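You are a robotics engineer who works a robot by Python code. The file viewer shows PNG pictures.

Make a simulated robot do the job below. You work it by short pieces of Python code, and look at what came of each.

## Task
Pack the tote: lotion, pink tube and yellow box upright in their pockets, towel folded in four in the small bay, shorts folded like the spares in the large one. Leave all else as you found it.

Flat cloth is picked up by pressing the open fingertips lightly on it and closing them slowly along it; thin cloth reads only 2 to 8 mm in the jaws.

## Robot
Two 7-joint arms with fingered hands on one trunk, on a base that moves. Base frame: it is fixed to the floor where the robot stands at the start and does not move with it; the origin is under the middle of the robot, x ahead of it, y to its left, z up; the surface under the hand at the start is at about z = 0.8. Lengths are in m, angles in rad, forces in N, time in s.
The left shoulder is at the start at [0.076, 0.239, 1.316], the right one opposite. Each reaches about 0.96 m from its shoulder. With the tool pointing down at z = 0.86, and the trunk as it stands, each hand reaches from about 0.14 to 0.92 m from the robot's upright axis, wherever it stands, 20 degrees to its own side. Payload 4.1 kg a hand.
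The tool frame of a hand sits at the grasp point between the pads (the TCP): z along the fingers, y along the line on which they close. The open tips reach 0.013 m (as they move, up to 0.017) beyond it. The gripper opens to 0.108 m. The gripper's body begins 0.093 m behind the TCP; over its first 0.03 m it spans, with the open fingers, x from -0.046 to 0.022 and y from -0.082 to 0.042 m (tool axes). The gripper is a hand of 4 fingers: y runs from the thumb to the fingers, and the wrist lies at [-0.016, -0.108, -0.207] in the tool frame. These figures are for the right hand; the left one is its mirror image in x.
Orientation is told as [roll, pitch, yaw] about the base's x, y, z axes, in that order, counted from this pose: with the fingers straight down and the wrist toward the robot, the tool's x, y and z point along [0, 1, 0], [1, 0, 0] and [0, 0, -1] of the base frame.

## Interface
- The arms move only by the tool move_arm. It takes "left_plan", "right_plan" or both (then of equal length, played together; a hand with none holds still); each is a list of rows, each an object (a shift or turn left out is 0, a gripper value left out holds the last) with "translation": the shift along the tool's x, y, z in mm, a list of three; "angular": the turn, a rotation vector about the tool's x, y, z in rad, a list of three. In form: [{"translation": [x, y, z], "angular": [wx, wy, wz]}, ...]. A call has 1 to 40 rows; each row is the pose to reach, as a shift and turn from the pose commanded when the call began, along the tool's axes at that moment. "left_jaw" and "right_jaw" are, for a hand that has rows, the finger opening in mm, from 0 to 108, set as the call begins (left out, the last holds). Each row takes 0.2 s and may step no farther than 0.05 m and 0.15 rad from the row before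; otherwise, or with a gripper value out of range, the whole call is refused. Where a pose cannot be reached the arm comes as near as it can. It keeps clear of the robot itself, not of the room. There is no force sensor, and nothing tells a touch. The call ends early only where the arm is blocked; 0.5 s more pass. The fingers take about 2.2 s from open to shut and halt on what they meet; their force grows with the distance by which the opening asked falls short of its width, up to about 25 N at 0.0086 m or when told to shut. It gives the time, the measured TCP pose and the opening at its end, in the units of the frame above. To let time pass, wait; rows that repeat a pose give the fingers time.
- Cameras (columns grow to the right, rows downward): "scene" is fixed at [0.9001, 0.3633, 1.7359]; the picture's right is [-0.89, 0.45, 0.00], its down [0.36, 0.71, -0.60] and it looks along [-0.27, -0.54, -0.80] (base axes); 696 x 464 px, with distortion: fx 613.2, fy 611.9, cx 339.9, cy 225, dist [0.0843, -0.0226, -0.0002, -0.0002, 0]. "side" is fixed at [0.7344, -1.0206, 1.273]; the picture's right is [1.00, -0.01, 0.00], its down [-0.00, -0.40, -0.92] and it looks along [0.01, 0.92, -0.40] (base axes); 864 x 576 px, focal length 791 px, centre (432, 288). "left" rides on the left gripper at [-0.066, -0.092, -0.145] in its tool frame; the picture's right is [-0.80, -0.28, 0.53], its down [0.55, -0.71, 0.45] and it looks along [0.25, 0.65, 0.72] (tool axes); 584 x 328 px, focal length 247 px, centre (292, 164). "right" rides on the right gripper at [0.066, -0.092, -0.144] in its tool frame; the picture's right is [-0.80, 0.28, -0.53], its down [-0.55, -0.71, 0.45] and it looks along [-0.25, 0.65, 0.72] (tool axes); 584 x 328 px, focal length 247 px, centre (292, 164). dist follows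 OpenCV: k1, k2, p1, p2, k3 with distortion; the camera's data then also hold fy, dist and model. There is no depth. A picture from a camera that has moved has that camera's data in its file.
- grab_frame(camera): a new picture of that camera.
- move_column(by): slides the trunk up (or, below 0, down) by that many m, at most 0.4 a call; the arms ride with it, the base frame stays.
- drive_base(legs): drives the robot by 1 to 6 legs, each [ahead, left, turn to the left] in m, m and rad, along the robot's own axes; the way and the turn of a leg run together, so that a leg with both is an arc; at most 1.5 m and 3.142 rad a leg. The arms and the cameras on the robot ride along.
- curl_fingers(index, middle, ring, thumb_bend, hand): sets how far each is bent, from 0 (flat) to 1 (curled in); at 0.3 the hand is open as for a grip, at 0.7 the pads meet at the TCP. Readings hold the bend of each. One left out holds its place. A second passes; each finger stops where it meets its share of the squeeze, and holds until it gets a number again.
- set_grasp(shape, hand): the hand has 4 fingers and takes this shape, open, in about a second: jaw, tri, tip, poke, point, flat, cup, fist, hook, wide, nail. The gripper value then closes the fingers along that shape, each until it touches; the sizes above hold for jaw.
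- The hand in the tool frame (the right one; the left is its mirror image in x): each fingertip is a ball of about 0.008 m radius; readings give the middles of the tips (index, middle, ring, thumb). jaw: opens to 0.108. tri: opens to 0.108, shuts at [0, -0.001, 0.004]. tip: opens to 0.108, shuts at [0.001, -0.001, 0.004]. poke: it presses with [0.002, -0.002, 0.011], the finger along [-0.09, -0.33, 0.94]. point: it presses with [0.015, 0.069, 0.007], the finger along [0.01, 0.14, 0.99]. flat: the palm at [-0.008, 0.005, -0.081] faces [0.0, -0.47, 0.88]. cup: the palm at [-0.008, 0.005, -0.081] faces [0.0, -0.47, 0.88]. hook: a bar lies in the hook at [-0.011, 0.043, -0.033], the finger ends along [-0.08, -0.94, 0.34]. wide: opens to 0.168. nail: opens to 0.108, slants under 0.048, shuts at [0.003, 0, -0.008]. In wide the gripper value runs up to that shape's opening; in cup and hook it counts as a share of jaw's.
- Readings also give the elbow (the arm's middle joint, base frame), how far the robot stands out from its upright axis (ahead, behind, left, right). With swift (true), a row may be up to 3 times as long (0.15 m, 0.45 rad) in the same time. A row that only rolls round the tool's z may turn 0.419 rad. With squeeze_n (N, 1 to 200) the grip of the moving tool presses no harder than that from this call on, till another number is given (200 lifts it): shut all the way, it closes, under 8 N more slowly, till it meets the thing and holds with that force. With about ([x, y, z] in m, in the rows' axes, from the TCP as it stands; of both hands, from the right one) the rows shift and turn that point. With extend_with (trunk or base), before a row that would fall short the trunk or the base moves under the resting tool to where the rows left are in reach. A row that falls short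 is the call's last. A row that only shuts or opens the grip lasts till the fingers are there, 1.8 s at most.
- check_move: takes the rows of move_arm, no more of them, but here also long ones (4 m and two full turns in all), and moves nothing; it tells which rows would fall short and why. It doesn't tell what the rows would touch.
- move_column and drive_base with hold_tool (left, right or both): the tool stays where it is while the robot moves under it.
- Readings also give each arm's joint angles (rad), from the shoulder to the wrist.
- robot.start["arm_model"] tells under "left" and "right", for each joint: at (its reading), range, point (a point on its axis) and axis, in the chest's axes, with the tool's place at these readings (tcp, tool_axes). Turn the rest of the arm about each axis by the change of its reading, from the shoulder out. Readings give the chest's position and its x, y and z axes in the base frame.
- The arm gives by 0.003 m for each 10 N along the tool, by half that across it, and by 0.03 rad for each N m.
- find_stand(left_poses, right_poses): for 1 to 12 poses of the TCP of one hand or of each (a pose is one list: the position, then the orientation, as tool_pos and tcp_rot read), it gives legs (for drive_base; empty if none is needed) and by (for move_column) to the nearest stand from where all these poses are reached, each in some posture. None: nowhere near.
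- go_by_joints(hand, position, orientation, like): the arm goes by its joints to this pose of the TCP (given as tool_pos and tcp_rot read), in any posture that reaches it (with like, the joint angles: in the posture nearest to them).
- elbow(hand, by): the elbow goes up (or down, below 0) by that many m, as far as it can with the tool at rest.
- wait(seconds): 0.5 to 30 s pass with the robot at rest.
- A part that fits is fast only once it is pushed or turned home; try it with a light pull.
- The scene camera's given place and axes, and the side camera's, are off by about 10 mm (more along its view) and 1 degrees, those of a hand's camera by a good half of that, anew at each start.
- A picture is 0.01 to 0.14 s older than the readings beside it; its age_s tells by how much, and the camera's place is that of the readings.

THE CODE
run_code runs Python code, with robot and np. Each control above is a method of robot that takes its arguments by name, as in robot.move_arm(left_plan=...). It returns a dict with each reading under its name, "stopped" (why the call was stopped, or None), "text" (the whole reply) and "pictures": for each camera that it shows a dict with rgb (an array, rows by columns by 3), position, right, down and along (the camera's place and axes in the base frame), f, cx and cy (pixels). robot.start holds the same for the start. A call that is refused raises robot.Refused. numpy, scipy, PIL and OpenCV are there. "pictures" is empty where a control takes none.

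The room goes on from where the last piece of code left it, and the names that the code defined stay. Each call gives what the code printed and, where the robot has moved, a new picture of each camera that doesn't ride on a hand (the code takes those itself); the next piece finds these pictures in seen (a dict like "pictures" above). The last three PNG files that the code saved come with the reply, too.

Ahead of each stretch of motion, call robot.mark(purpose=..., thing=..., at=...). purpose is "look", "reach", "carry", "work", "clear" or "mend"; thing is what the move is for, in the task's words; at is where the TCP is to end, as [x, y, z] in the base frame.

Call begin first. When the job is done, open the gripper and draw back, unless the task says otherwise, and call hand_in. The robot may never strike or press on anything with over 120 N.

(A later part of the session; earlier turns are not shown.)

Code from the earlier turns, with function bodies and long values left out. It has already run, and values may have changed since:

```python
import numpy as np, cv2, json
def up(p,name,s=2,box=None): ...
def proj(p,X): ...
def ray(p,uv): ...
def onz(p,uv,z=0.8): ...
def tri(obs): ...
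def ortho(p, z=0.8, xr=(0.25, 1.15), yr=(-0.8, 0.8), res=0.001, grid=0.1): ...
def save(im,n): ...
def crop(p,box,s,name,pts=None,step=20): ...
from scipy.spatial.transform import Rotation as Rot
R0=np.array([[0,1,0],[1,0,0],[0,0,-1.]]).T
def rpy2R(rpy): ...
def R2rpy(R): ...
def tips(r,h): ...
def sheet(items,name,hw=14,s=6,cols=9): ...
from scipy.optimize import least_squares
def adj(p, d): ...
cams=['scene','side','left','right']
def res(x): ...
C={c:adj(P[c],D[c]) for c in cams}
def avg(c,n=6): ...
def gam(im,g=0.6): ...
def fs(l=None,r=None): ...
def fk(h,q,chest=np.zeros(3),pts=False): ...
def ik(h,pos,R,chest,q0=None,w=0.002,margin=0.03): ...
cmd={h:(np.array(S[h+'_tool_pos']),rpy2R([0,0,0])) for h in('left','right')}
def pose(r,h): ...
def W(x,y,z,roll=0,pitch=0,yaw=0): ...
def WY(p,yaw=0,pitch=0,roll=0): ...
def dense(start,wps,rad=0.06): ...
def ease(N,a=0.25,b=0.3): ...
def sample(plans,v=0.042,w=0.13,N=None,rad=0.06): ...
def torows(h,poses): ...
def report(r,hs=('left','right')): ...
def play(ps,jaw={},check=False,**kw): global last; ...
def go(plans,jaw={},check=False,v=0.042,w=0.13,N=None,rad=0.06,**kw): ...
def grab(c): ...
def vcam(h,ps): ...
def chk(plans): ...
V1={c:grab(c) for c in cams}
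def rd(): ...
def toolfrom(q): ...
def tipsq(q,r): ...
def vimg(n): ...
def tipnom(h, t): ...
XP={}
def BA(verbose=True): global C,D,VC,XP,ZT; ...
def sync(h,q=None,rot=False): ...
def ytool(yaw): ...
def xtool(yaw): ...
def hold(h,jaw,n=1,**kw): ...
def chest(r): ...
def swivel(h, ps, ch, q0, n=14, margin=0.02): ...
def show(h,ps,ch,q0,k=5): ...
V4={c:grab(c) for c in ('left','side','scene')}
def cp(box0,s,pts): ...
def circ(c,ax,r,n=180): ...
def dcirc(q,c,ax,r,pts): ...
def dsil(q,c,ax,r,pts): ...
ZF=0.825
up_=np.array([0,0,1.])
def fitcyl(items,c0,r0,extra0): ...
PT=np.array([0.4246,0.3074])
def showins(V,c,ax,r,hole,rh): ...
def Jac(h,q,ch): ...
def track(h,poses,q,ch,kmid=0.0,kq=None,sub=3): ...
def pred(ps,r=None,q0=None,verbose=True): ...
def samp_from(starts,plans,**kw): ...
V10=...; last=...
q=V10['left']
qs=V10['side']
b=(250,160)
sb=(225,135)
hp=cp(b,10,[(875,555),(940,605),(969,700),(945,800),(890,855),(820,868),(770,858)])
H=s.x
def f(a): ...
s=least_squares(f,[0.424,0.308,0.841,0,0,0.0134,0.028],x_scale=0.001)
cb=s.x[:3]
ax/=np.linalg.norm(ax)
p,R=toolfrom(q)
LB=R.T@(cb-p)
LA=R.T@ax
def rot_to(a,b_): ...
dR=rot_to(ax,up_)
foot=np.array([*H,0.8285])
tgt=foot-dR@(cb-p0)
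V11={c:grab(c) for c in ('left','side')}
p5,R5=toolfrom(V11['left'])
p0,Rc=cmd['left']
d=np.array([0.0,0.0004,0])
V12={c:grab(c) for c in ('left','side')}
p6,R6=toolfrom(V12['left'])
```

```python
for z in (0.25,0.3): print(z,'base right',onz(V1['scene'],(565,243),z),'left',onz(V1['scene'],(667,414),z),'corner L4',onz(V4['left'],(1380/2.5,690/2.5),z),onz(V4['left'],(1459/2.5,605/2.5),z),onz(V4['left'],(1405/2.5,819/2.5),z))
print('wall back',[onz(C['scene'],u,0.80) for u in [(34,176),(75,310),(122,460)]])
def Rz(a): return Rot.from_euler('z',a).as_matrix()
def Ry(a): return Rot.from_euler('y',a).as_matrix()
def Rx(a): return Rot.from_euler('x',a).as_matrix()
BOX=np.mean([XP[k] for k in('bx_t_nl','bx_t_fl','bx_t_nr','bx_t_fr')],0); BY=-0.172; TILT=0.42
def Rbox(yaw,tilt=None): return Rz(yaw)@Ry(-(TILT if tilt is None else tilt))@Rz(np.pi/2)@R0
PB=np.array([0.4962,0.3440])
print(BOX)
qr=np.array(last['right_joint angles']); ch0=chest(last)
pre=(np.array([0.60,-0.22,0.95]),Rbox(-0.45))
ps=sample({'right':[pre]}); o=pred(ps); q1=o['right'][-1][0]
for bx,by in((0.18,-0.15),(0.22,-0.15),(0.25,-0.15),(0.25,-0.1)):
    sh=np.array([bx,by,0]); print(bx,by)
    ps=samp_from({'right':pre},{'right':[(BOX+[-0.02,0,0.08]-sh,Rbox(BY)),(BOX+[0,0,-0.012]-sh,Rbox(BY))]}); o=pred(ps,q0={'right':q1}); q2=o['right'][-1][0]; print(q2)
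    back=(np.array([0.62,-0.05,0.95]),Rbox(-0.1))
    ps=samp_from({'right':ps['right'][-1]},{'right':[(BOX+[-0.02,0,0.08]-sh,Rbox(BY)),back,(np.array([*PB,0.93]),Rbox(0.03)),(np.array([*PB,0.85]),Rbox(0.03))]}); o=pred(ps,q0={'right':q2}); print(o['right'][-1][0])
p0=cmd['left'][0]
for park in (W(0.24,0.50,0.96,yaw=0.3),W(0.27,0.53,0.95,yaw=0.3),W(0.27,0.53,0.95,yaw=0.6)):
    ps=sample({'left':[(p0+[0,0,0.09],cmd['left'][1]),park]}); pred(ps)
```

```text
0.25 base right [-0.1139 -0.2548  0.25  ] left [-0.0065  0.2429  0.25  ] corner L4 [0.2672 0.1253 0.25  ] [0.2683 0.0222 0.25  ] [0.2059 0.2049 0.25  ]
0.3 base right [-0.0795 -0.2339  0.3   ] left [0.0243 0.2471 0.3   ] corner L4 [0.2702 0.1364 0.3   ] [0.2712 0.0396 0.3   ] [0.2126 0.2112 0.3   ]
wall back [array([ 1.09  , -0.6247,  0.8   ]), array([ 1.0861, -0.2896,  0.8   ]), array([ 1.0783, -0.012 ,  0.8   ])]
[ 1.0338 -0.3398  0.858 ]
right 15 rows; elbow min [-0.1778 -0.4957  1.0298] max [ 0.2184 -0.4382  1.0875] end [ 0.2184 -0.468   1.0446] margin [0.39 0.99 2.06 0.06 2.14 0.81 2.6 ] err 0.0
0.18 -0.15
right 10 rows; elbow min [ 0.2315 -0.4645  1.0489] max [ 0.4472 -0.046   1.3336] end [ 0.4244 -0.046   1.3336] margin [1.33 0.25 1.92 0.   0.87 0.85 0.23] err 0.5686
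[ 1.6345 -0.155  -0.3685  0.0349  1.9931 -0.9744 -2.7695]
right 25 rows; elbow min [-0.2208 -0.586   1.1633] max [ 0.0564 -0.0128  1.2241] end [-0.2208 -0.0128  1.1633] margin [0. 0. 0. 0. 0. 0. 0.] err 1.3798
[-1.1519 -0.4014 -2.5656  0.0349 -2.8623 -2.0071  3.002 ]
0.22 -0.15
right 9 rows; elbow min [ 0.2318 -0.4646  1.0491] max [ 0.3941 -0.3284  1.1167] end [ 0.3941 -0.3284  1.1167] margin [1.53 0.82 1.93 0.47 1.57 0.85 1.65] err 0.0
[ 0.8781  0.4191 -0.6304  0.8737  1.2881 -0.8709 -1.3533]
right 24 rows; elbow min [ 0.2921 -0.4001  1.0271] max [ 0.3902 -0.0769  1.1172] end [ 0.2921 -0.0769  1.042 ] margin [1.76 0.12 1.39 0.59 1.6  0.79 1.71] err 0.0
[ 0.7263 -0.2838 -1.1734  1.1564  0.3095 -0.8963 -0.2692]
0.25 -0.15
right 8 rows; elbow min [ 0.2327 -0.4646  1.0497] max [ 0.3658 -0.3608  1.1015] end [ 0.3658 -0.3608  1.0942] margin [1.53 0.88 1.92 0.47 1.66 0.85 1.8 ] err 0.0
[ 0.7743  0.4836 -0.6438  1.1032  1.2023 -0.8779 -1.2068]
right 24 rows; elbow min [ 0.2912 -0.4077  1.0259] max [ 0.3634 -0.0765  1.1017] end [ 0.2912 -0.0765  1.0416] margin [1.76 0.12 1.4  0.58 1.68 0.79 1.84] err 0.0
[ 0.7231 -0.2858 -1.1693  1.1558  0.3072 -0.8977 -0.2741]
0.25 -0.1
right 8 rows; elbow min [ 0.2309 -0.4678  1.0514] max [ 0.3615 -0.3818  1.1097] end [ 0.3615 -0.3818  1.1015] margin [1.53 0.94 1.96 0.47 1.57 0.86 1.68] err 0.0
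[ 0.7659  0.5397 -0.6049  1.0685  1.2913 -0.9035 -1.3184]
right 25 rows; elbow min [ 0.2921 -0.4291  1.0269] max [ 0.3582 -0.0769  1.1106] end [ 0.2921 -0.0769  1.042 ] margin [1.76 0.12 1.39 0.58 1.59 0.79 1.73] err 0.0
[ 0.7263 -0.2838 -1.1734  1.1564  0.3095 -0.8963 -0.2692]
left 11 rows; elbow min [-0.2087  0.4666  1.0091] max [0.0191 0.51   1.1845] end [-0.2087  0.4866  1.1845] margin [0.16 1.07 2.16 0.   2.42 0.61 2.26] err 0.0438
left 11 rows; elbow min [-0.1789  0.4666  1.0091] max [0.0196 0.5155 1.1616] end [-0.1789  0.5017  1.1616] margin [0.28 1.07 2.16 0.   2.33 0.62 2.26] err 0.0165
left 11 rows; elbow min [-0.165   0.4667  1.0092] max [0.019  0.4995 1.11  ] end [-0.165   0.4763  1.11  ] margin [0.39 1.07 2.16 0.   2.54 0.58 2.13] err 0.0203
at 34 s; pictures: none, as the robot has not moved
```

```python
for park in (W(0.34,0.52,0.93,yaw=0.4),W(0.36,0.52,0.94,yaw=0.4),W(0.38,0.52,0.95,yaw=0.3),W(0.38,0.52,0.95,yaw=0.2,pitch=0.15),W(0.34,0.52,0.95,yaw=0.3,pitch=0.25)):
    ps=sample({'left':[(p0+[0,0,0.085],cmd['left'][1]),(np.array([0.42,0.42,0.95]),rpy2R([0,0,0.2])),park]},rad=0.03); pred(ps)
ps=sample({'left':[(p0+[0,0,0.085],cmd['left'][1]),(np.array([0.42,0.42,0.95]),rpy2R([0,0,0.2])),W(0.37,0.52,0.945,yaw=0.35)],'right':[pre]},rad=0.03); pred(ps); play(ps,check=True)
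```

```text
left 10 rows; elbow min [-0.1027  0.4669  1.0093] max [0.0318 0.5193 1.0896] end [-0.1027  0.5051  1.0896] margin [0.57 1.07 2.16 0.03 2.46 0.59 2.24] err 0.0
left 10 rows; elbow min [-0.0802  0.4667  1.0092] max [0.0316 0.5201 1.0864] end [-0.0802  0.5148  1.0864] margin [0.63 1.07 2.16 0.03 2.44 0.59 2.24] err 0.0
left 10 rows; elbow min [-0.0627  0.4665  1.0091] max [0.0316 0.5316 1.0976] end [-0.0627  0.5316  1.0976] margin [0.67 1.07 2.16 0.04 2.34 0.59 2.24] err 0.0
left 10 rows; elbow min [-0.0344  0.4665  1.0091] max [0.0316 0.559  1.1235] end [-0.0344  0.559   1.1235] margin [0.73 1.07 2.16 0.04 2.12 0.59 2.25] err 0.0
left 10 rows; elbow min [-0.0528  0.4669  1.0092] max [0.0318 0.5558 1.1282] end [-0.0528  0.5558  1.1282] margin [0.67 1.07 2.16 0.03 2.08 0.59 2.25] err 0.0
left 15 rows; elbow min [-0.0714  0.4646  1.008 ] max [0.0314 0.5231 1.0905] end [-0.0714  0.5223  1.0905] margin [0.65 1.06 2.16 0.03 2.39 0.58 2.25] err 0.0
right 15 rows; elbow min [-0.1778 -0.4957  1.0298] max [ 0.2184 -0.4382  1.0875] end [ 0.2184 -0.468   1.0446] margin [0.39 0.99 2.06 0.06 2.14 0.81 2.6 ] err 0.0
15 rows: every row is in reach
left fingertips at the last pose, as now bent (base frame): [[0.387, 0.519, 0.943], [0.38, 0.535, 0.943], [0.371, 0.551, 0.946], [0.352, 0.515, 0.944]]
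right fingertips at the last pose, as now bent (base frame): [[0.62, -0.161, 0.944], [0.637, -0.168, 0.952], [0.65, -0.174, 0.962], [0.58, -0.277, 0.952]]
at 34 s; pictures: scene, side
```

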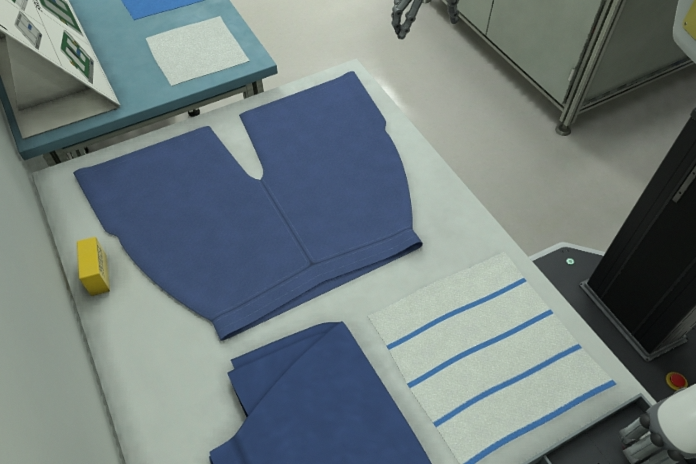

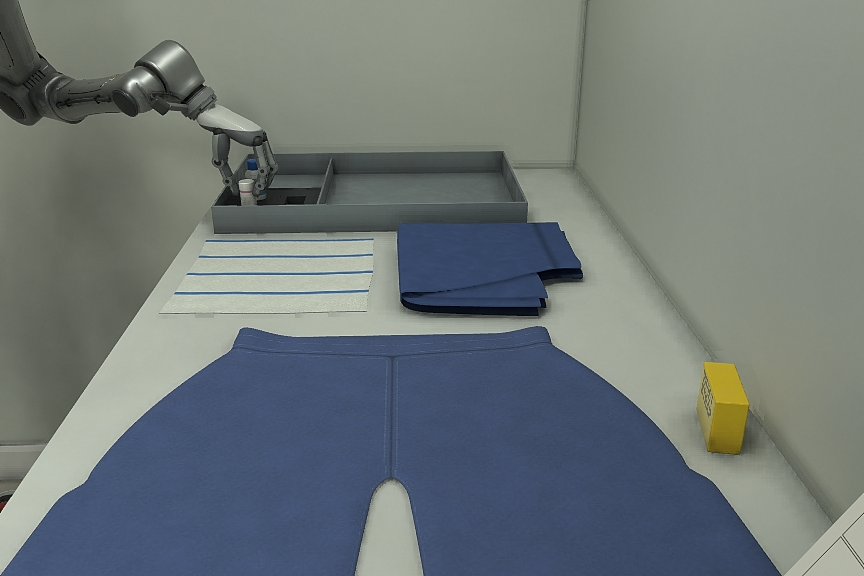

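```python
robot.mark(purpose='clear',thing='pink tube',at=[0.36,0.50,0.945])
hold('left',42)
p0=cmd['left'][0]
robot.mark(purpose='reach',thing='yellow box',at=[1.034,-0.34,0.846])
ps=sample({'left':[(p0+[0,0,0.088],cmd['left'][1]),(np.array([0.42,0.42,0.952]),rpy2R([0,0,0.2])),W(0.36,0.50,0.945,yaw=0.4)],'right':[pre]},rad=0.03); o=pred(ps)
play(ps); print(last['stands out'])
V13={c:grab(c) for c in cams}
up(V13['right'],'a.png',2); crop({'rgb':gam(V13['side']['rgb'],0.7)},(205,135,335,235),7,'b.png',step=10)
```

```text
t 35.8 stopped None base [0.0031, 0.0004, 0.002] chest [-0.0004, -0.0005, 1.3142]
left [0.4234 0.3103 0.8634] [-0.003, -0.036, 0.001] err mm [-1.2  1.8  3.6] rot err [ 0.004 -0.003  0.001] w 0.0407 elbow [-0.0005, 0.4664, 1.0096] q [-0.251, 0.66, -0.408, 2.313, 0.068, -1.203, 0.689]
left 15 rows; elbow min [-0.076   0.4646  1.0079] max [0.0333 0.5188 1.0785] end [-0.076   0.5102  1.0785] margin [0.65 1.06 2.16 0.02 2.48 0.58 2.22] err 0.0
right 15 rows; elbow min [-0.1777 -0.4957  1.0299] max [ 0.2184 -0.4382  1.0876] end [ 0.2184 -0.468   1.0446] margin [0.39 0.99 2.06 0.06 2.14 0.81 2.6 ] err 0.0
t 40.0 stopped None base [0.0031, 0.0004, 0.002] chest [0.0025, 0.0006, 1.314]
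left [0.3577 0.5012 0.9454] [0.001, 0.0, 0.397] err mm [-2.3  1.2  0.4] rot err [ 0.001  0.    -0.003] w 0.0402 elbow [-0.0788, 0.5095, 1.079] q [-0.522, 0.792, 0.168, 2.417, 0.393, -1.293, 0.759]
right [ 0.6003 -0.22    0.9503] [-0.417, -0.007, 1.125] err mm [ 0.3 -0.   0.3] rot err [ 0.008 -0.     0.004] w 0.1077 elbow [0.2191, -0.471, 1.0433] q [0.325, 0.714, -0.494, 2.117, 0.677, -1.178, -0.401]
[0.661, 0.289, 0.588, 0.551]
at 40 s; pictures: scene, side, a.png, b.png
```

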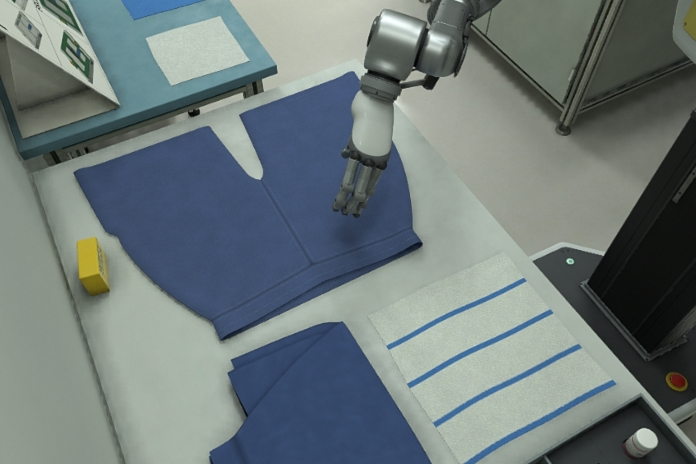

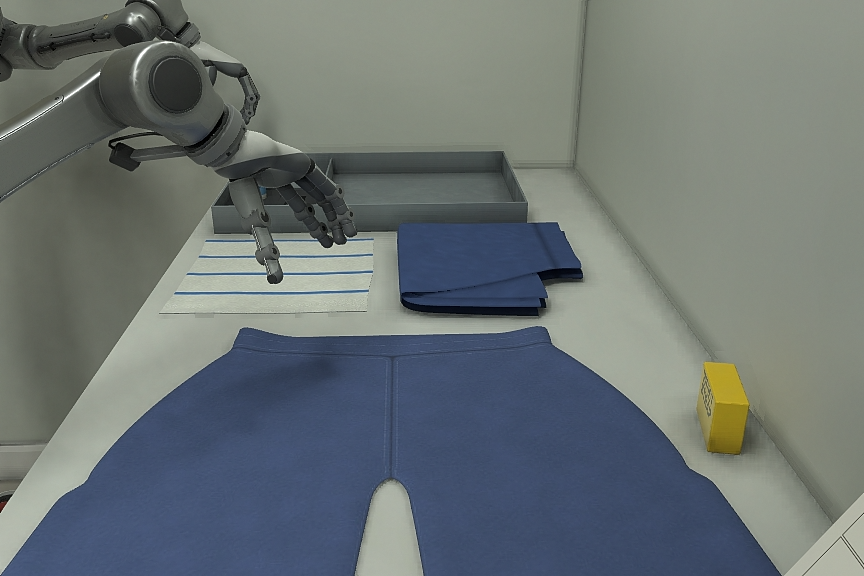

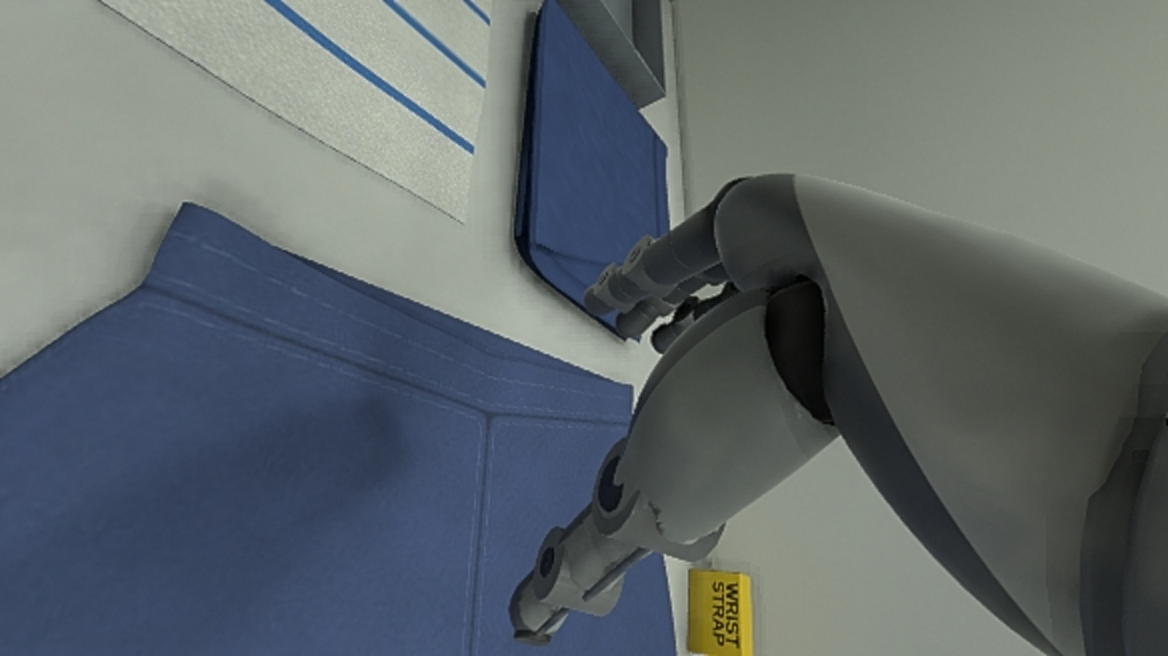

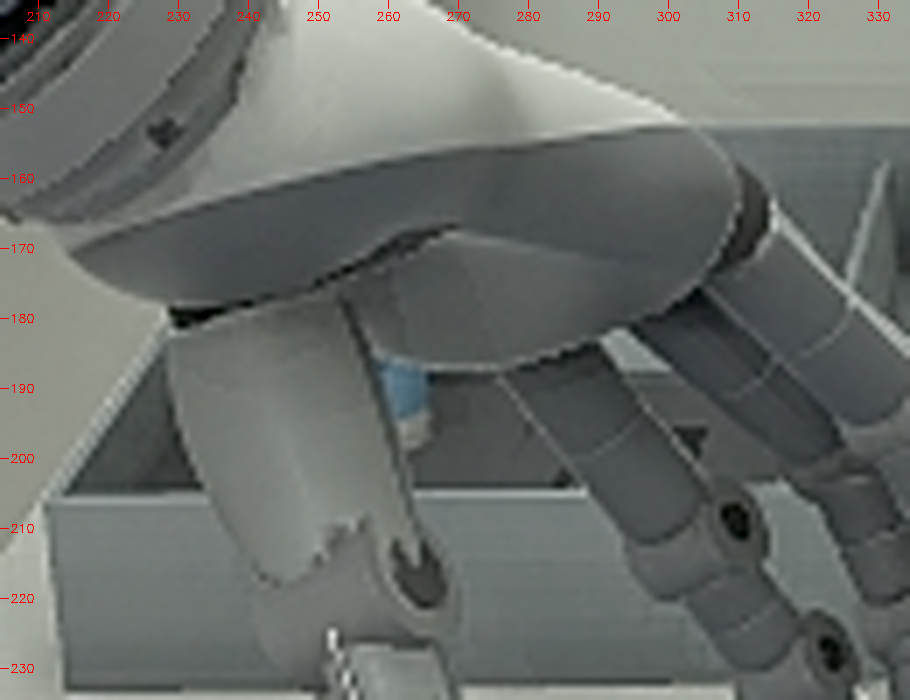

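```python
def resync(r):
    global last
    last=r
    for h in('left','right'): cmd[h]=pose(r,h)
    report(r); print(r['stands out'])
def drive_to(x,y,th=0.0,**kw):
    bx,by,bt=last['robot x, y, heading']; d=Rz(-bt)@np.array([x-bx,y-by,0])
    dth=th-bt
    if abs(dth)<0.01: dth=0.0
    r=robot.drive_base(legs=[[float(d[0]),float(d[1]),float(dth)]],**kw); resync(r); return r
drive_to(0.24,-0.15)
if not last['stopped']:
    ps=sample({'right':[(BOX+[-0.025,0,0.075],Rbox(BY)),(BOX+[-0.012,0,0.04],Rbox(BY))]},rad=0.03); pred(ps)
    r=play(ps,check=True)
    if 'every row' in r['text']:
        play(ps)
        V14={c:grab(c) for c in ('right','side','scene')}; R14=last
        BT=np.array([XP[k] for k in('bx_t_nl','bx_t_fl','bx_t_nr','bx_t_fr','bx_b_nl','bx_b_nr')])
        crop(V14['right'],(180,100,420,328),5,'a.png',np.vstack([proj(V14['right'],BT),proj(V14['right'],tipsq(V14['right'],last))]),step=10)
        crop(V14['side'],(560,180,864,470),4,'b.png',proj(V14['side'],tipsq(V14['right'],last)))
```

```text
t 42.5 stopped None base [0.2317, -0.1544, 0.005] chest [0.2358, -0.1546, 1.3134]
left [0.5911 0.3469 0.9456] [0.001, 0.0, 0.399] err mm [0. 0. 0.] rot err [0. 0. 0.] w 0.0402 elbow [0.1497, 0.3514, 1.0823] q [-0.522, 0.792, 0.168, 2.417, 0.393, -1.293, 0.759]
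right [ 0.8342 -0.3749  0.9508] [-0.417, -0.007, 1.127] err mm [0. 0. 0.] rot err [0. 0. 0.] w 0.1077 elbow [0.4505, -0.6257, 1.0419] q [0.325, 0.714, -0.494, 2.117, 0.677, -1.178, -0.401]
[0.661, 0.289, 0.589, 0.551]
right 7 rows; elbow min [ 0.4671 -0.6195  1.0486] max [ 0.605  -0.53    1.1074] end [ 0.605  -0.53    1.1063] margin [1.52 0.93 1.94 0.47 1.69 0.85 1.91] err 0.0
7 rows: every row is in reach
right fingertips at the last pose, as now bent (base frame): [[1.026, -0.277, 0.891], [1.044, -0.279, 0.899], [1.058, -0.282, 0.91], [1.019, -0.4, 0.899]]
t 44.3 stopped None base [0.2316, -0.1543, 0.005] chest [0.2373, -0.1536, 1.3147]
right [ 1.0221 -0.3389  0.8978] [-0.419, -0.002, 1.402] err mm [ 0.3  0.9 -0.2] rot err [0.002 0.001 0.003] w 0.1077 elbow [0.6056, -0.5379, 1.108] q [0.784, 0.541, -0.628, 1.26, 1.162, -0.956, -1.075]
at 44 s; pictures: scene, side, a.png, b.png
```

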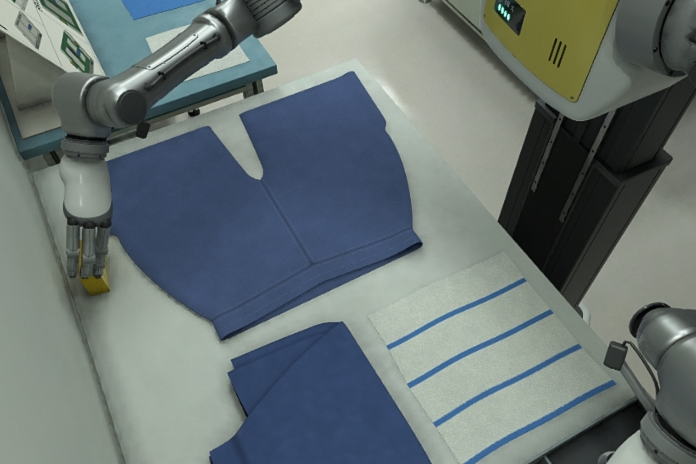

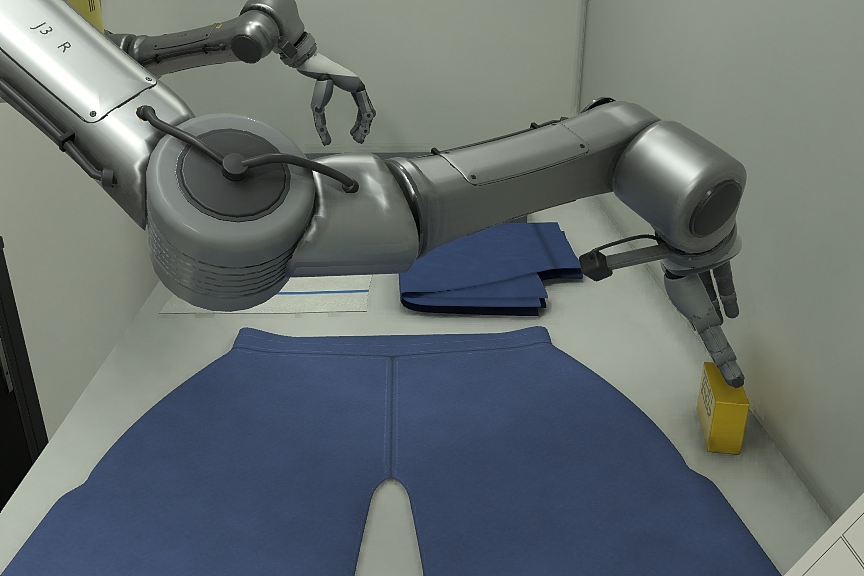

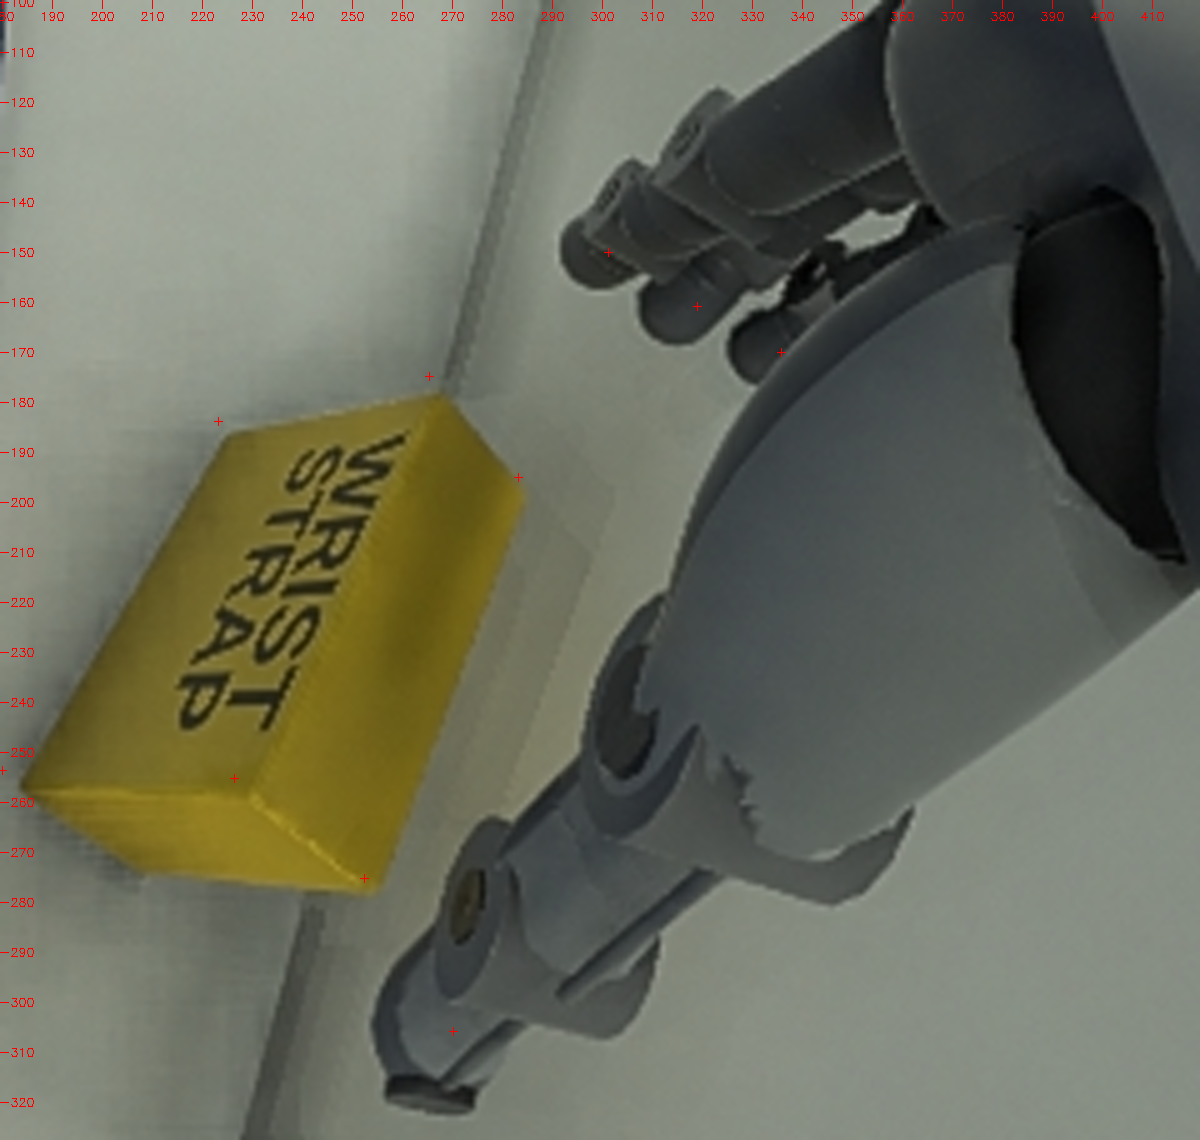

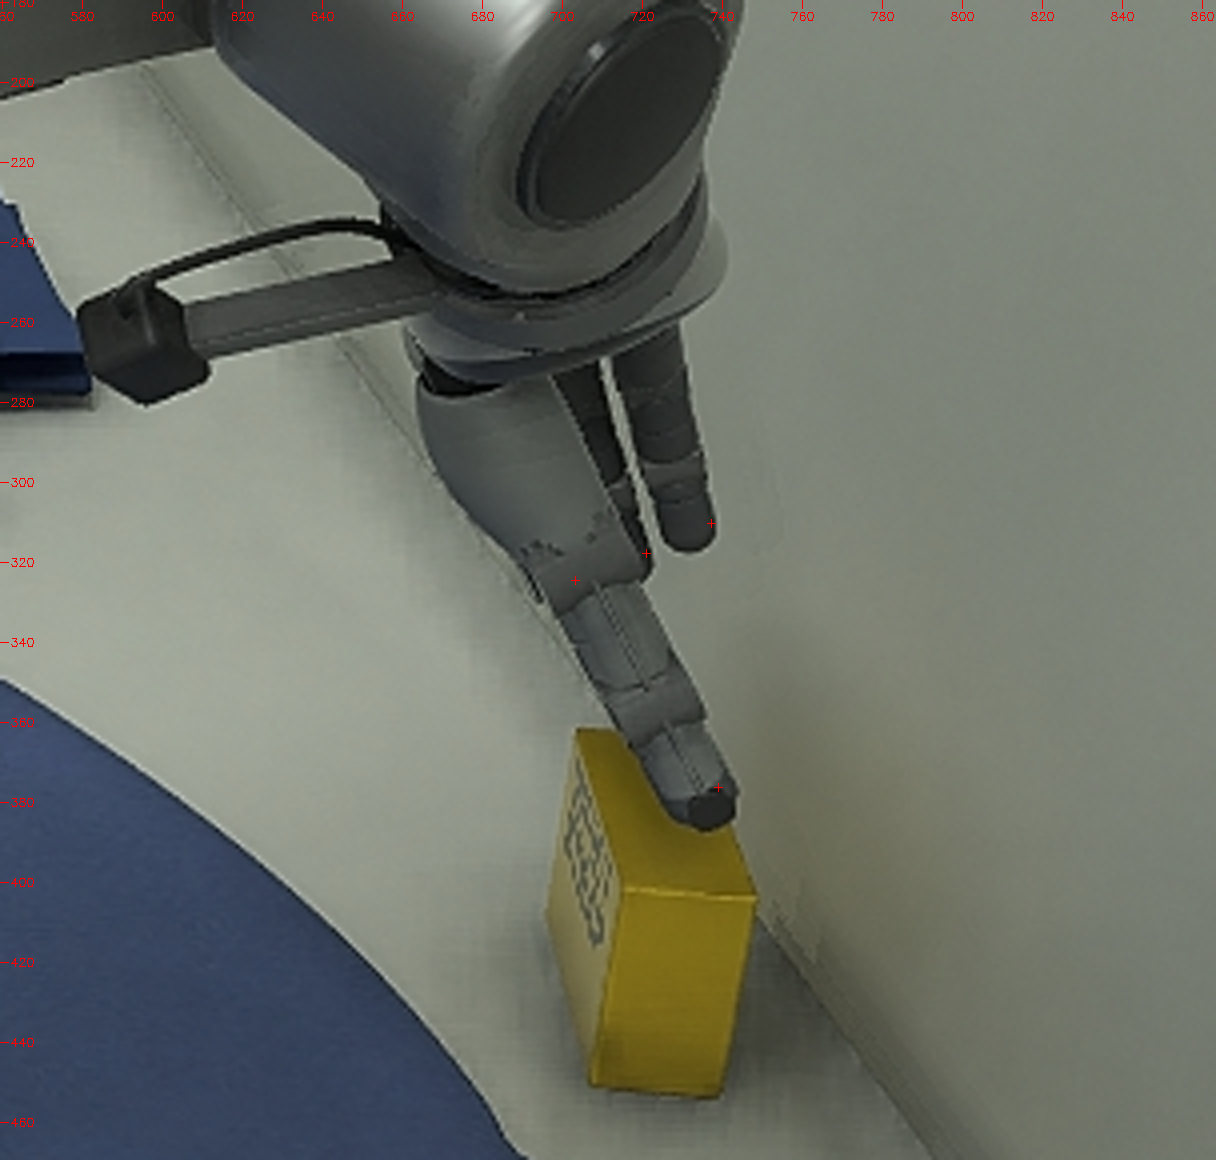

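```python
b=(180,100); q=V14['right']
bc=dict(t_nl=(441,391),t_fl=(526,497),t_fr=(381,893),t_nr=(251,793),b_nl=(228,433),b_nr=(20,790),b_fr=(143,874))
def boxc(c,Rb,dim,k): 
    return c+Rb@np.array([(-1 if k[2]=='n' else 1)*dim[0]/2,(1 if k[3]=='l' else -1)*dim[1]/2,0 if k[0]=='t' else -dim[2]])
def f(a):
    Rb=Rz(a[3]); dim=a[4:7]
    return np.r_[np.concatenate([proj(q,boxc(a[:3],Rb,dim,k))[0]-cp(b,5,[u])[0] for k,u in bc.items()]),(dim-[0.030,0.0773,0.0582])/0.001]
s=least_squares(f,[*BOX,BY,0.03,0.0773,0.058],x_scale=0.001); print(s.x,np.round(s.fun,1))
BXh=s.x[:3]; BYh=s.x[3]; DIM=s.x[4:7]
p,R=toolfrom(q); print('tool',p,R2rpy(R),'box in tool',R.T@(BXh-p))
print('pocket',XP['pk_fl'],XP['pk_fr'],XP['pk_nr'])
```

```text
[ 1.0379 -0.3415  0.8586 -0.1696  0.0306  0.0773  0.0579] [-0.1  0.3  0.4 -0.4 -0.4  0.1  0.4  0.9  0.1  0.2 -0.4 -0.6  0.  -0.8  0.6 -0.  -0.3]
tool [ 1.0224 -0.3395  0.8999] [-0.4216  0.0005  1.3999] box in tool [0.0026 0.0007 0.0441]
pocket [0.5123 0.3859 0.8248] [0.5139 0.3031 0.8262] [0.4797 0.3019 0.8268]
at 44 s; pictures: none, as the robot has not moved
```

```python
cmd['right']=(p,R)
gp=BXh+Rz(BYh)@np.array([-0.002,0,-0.013])
go({'right':[(gp+[-0.002,0,0.02],Rbox(BYh)),(gp,Rbox(BYh))]},jaw={'right':96},N=4,rad=0.02)
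hold('right',69,squeeze_n=12); print(last['right_fingertips'])
V15={c:grab(c) for c in ('right','side','scene')}
crop(V15['right'],(180,100,420,328),5,'a.png',step=10)
crop(V15['side'],(640,280,800,470),5,'b.png')
```

```text
t 45.6 stopped None base [0.2316, -0.1543, 0.005] chest [0.2374, -0.1534, 1.3147]
right [ 1.0359 -0.3395  0.8437] [-0.422, 0.0, 1.4] err mm [-0.1  1.7 -1.9] rot err [-0.    -0.002 -0.001] w 0.096 elbow [0.6116, -0.5036, 1.0998] q [0.812, 0.457, -0.639, 1.028, 1.225, -0.873, -1.251]
t 46.9 stopped None base [0.2316, -0.1543, 0.005] chest [0.2372, -0.1535, 1.3147]
right [ 1.0361 -0.3396  0.8448] [-0.422, 0.0, 1.4] err mm [ 0.1  1.6 -0.8] rot err [-0.    -0.002 -0.001] w 0.0754 elbow [0.6116, -0.5036, 1.0998] q [0.81, 0.459, -0.639, 1.031, 1.225, -0.873, -1.25]
[[0.0092, 0.0452, 0.0049], [-0.01, 0.0464, 0.0033], [-0.0268, 0.041, -0.0004], [-0.005, -0.0444, 0.0033]]
at 47 s; pictures: scene, side, a.png, b.png
```

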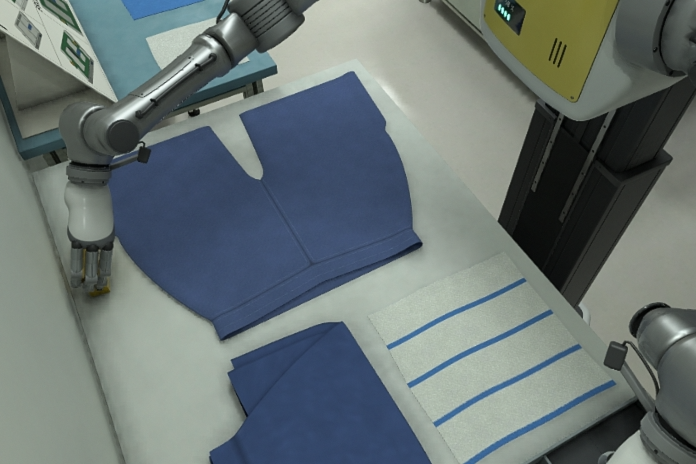

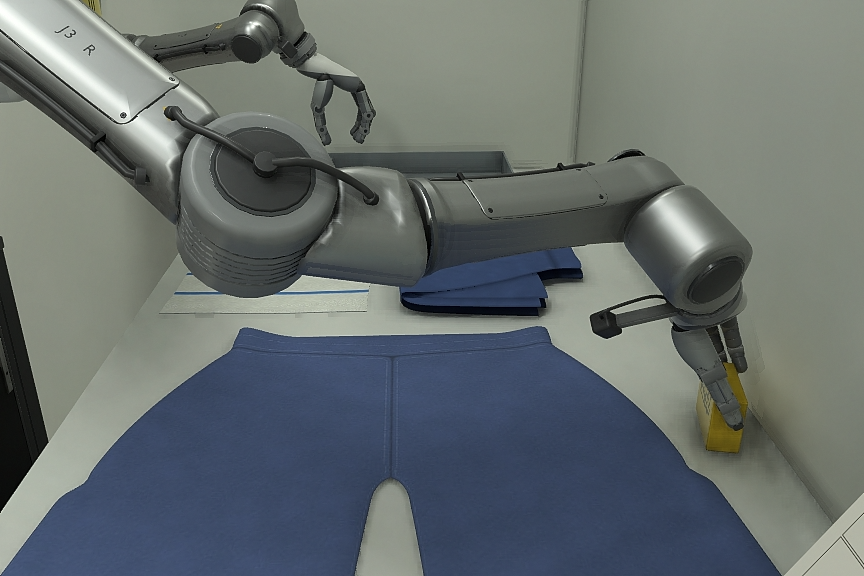

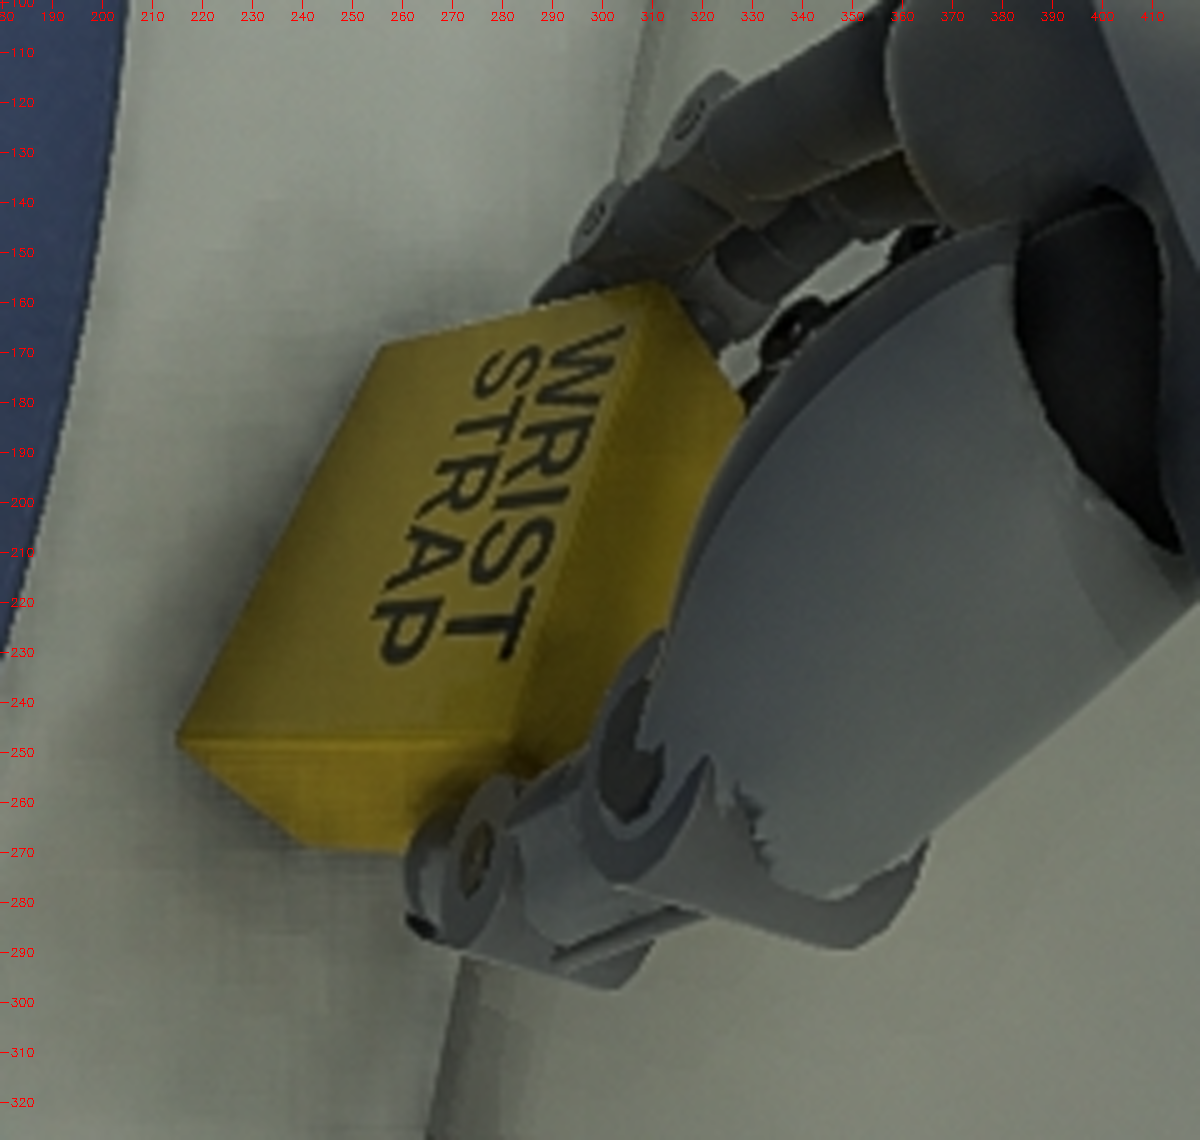

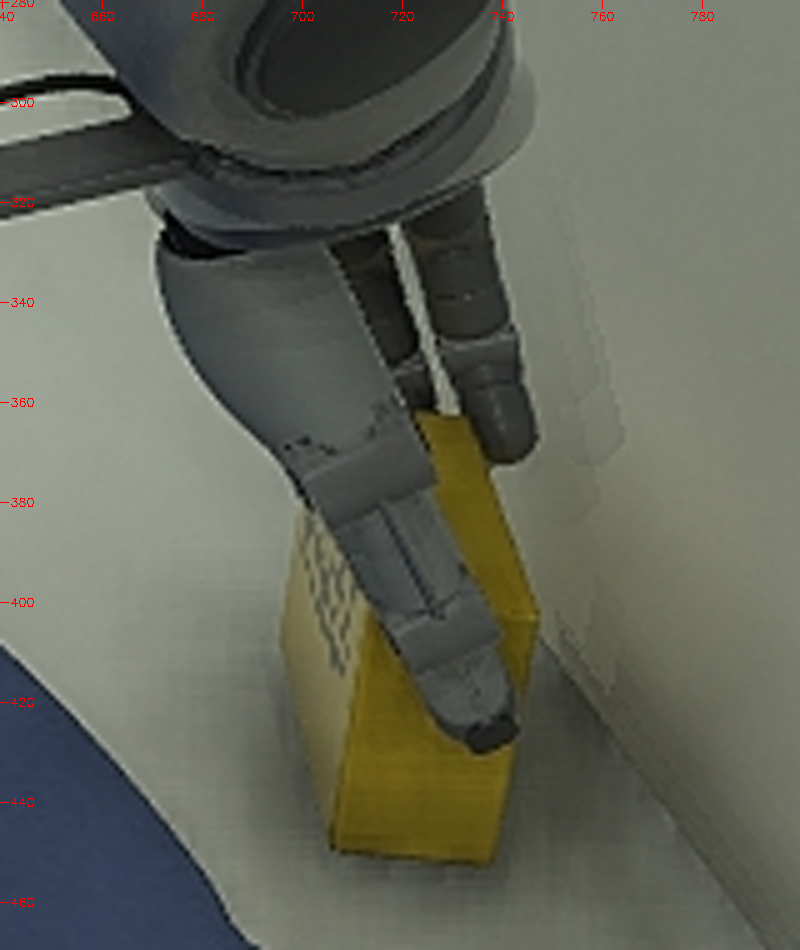

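```python
robot.mark(purpose='carry',thing='yellow box',at=[0.494,0.344,0.85])
p0,Rc=cmd['right']
ps=sample({'right':[(p0+[-0.005,0,0.075],Rc),(np.array([0.83,-0.03,0.94]),Rbox(0.0))]},rad=0.05); pred(ps)
r=play(ps,check=True)
if 'every row' in r['text']:
    play(ps)
    if not last['stopped'] and last['right_gripper_width']>0.072:
        drive_to(-0.04,0.02)
        V16={c:grab(c) for c in ('right','side','scene')}
        up(V16['right'],'a.png',2)
        ps=sample({'right':[(np.array([*PB,0.935]),Rbox(0.02)),(np.array([*PB,0.895]),Rbox(0.02))]},rad=0.03); pred(ps); play(ps,check=True)
```

```text
right 14 rows; elbow min [ 0.5791 -0.5299  1.0393] max [ 0.6154 -0.411   1.1113] end [ 0.5791 -0.411   1.0393] margin [1.86 0.6  1.66 0.77 1.64 0.84 1.77] err 0.0
14 rows: every row is in reach
right fingertips at the last pose, as now bent (base frame): [[0.825, 0.016, 0.93], [0.841, 0.017, 0.939], [0.855, 0.012, 0.949], [0.836, -0.074, 0.938]]
t 50.9 stopped None base [0.2316, -0.1543, 0.005] chest [0.2372, -0.1524, 1.3148]
right [ 0.8305 -0.0277  0.9377] [-0.421, 0.0, 1.569] err mm [ 0.5  2.3 -2.3] rot err [-0.    -0.001 -0.002] w 0.074 elbow [0.5856, -0.4199, 1.0463] q [0.728, 0.22, -0.942, 1.749, 0.597, -1.145, -0.419]
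t 53.7 stopped None base [-0.037, 0.0221, -0.008] chest [-0.0346, 0.0227, 1.3143]
left [0.3259 0.5207 0.9458] [-0.001, 0.001, 0.389] err mm [0. 0. 0.] rot err [0. 0. 0.] w 0.0402 elbow [-0.1138, 0.5281, 1.0767] q [-0.522, 0.792, 0.168, 2.421, 0.389, -1.297, 0.761]
right [0.5602 0.141  0.9375] [-0.422, 0.001, 1.559] err mm [0. 0. 0.] rot err [0. 0. 0.] w 0.074 elbow [0.3116, -0.246, 1.0438] q [0.728, 0.22, -0.942, 1.747, 0.599, -1.145, -0.419]
[0.633, 0.289, 0.59, 0.328]
right 8 rows; elbow min [ 0.2885 -0.2317  1.0437] max [ 0.3132 -0.0737  1.0623] end [ 0.2885 -0.0737  1.0564] margin [1.88 0.19 1.46 0.78 2.28 0.86 2.6 ] err 0.0
8 rows: every row is in reach
right fingertips at the last pose, as now bent (base frame): [[0.489, 0.389, 0.889], [0.506, 0.39, 0.896], [0.522, 0.386, 0.907], [0.503, 0.299, 0.895]]
at 54 s; pictures: scene, side, a.png
```

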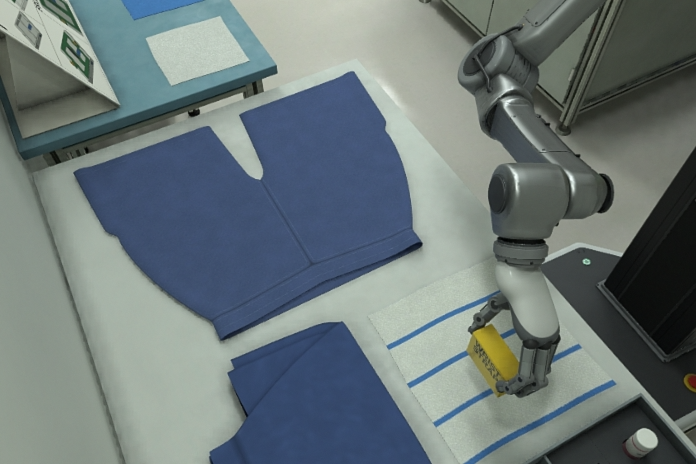

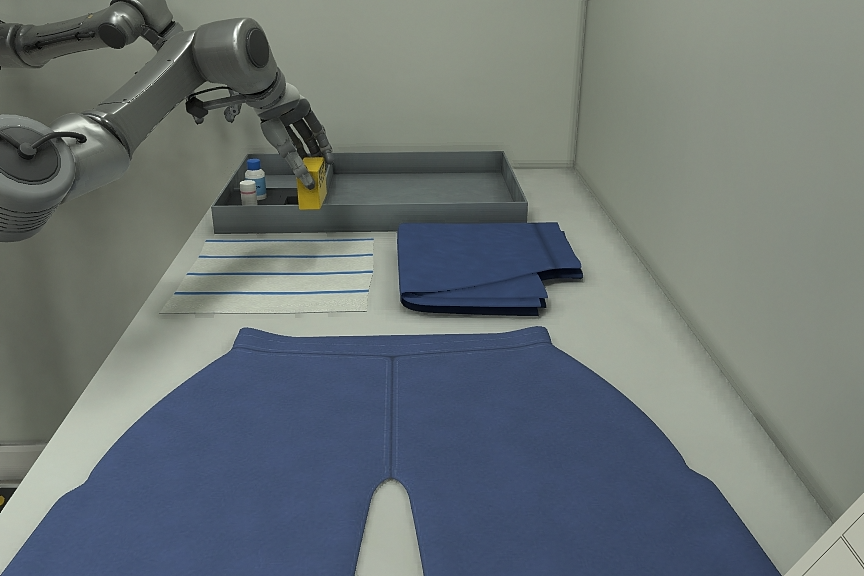

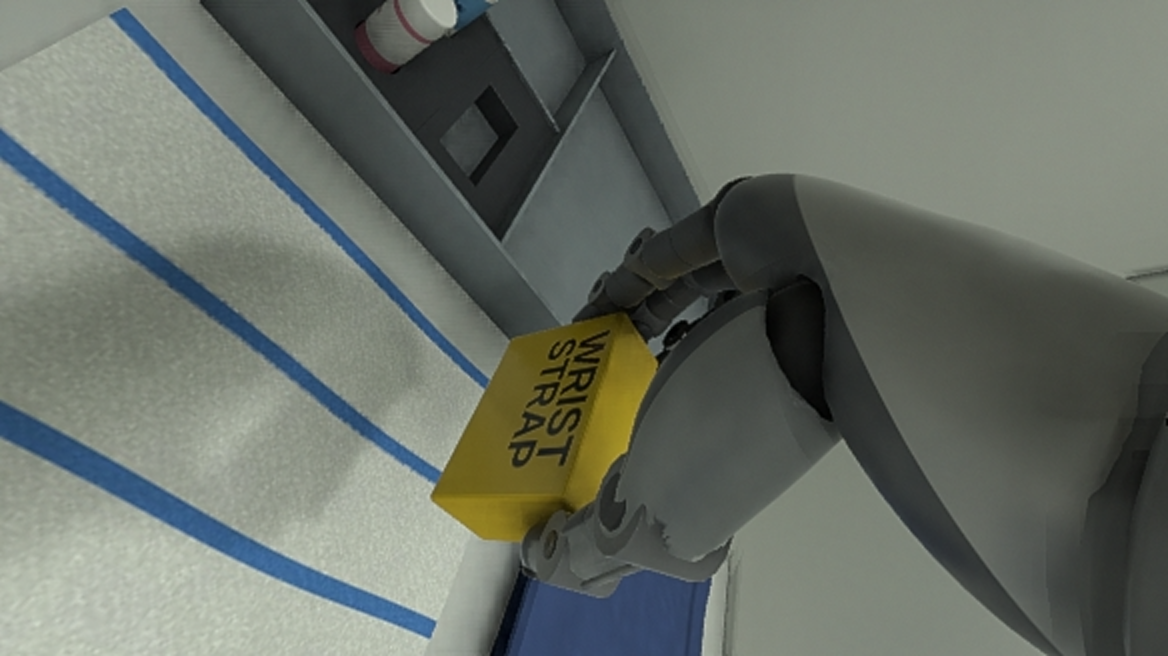

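```python
ps=sample({'right':[(np.array([PB[0]-0.002,PB[1],0.935]),Rbox(0.02)),(np.array([PB[0]-0.002,PB[1],0.889]),Rbox(0.02))]},rad=0.03)
play(ps)
V17={c:grab(c) for c in ('right','side','scene','left')}; R17=last
crop({'rgb':gam(V17['right']['rgb'],0.6)},(180,135,345,290),8,'a.png',step=10)
crop({'rgb':gam(V17['side']['rgb'],0.7)},(235,125,345,215),10,'b.png',step=10)
up(V17['left'],'c.png',2)
```

```text
t 55.8 stopped None base [-0.0369, 0.022, -0.008] chest [-0.0349, 0.0231, 1.3155]
right [0.4947 0.3462 0.8887] [-0.422, 0.001, 1.589] err mm [ 0.5  2.2 -0.3] rot err [-0.001 -0.002 -0.002] w 0.0739 elbow [0.3553, -0.0989, 1.121] q [1.072, -0.096, -1.459, 1.29, 0.527, -0.798, 0.113]
at 56 s; pictures: scene, side, a.png, b.png, c.png
```

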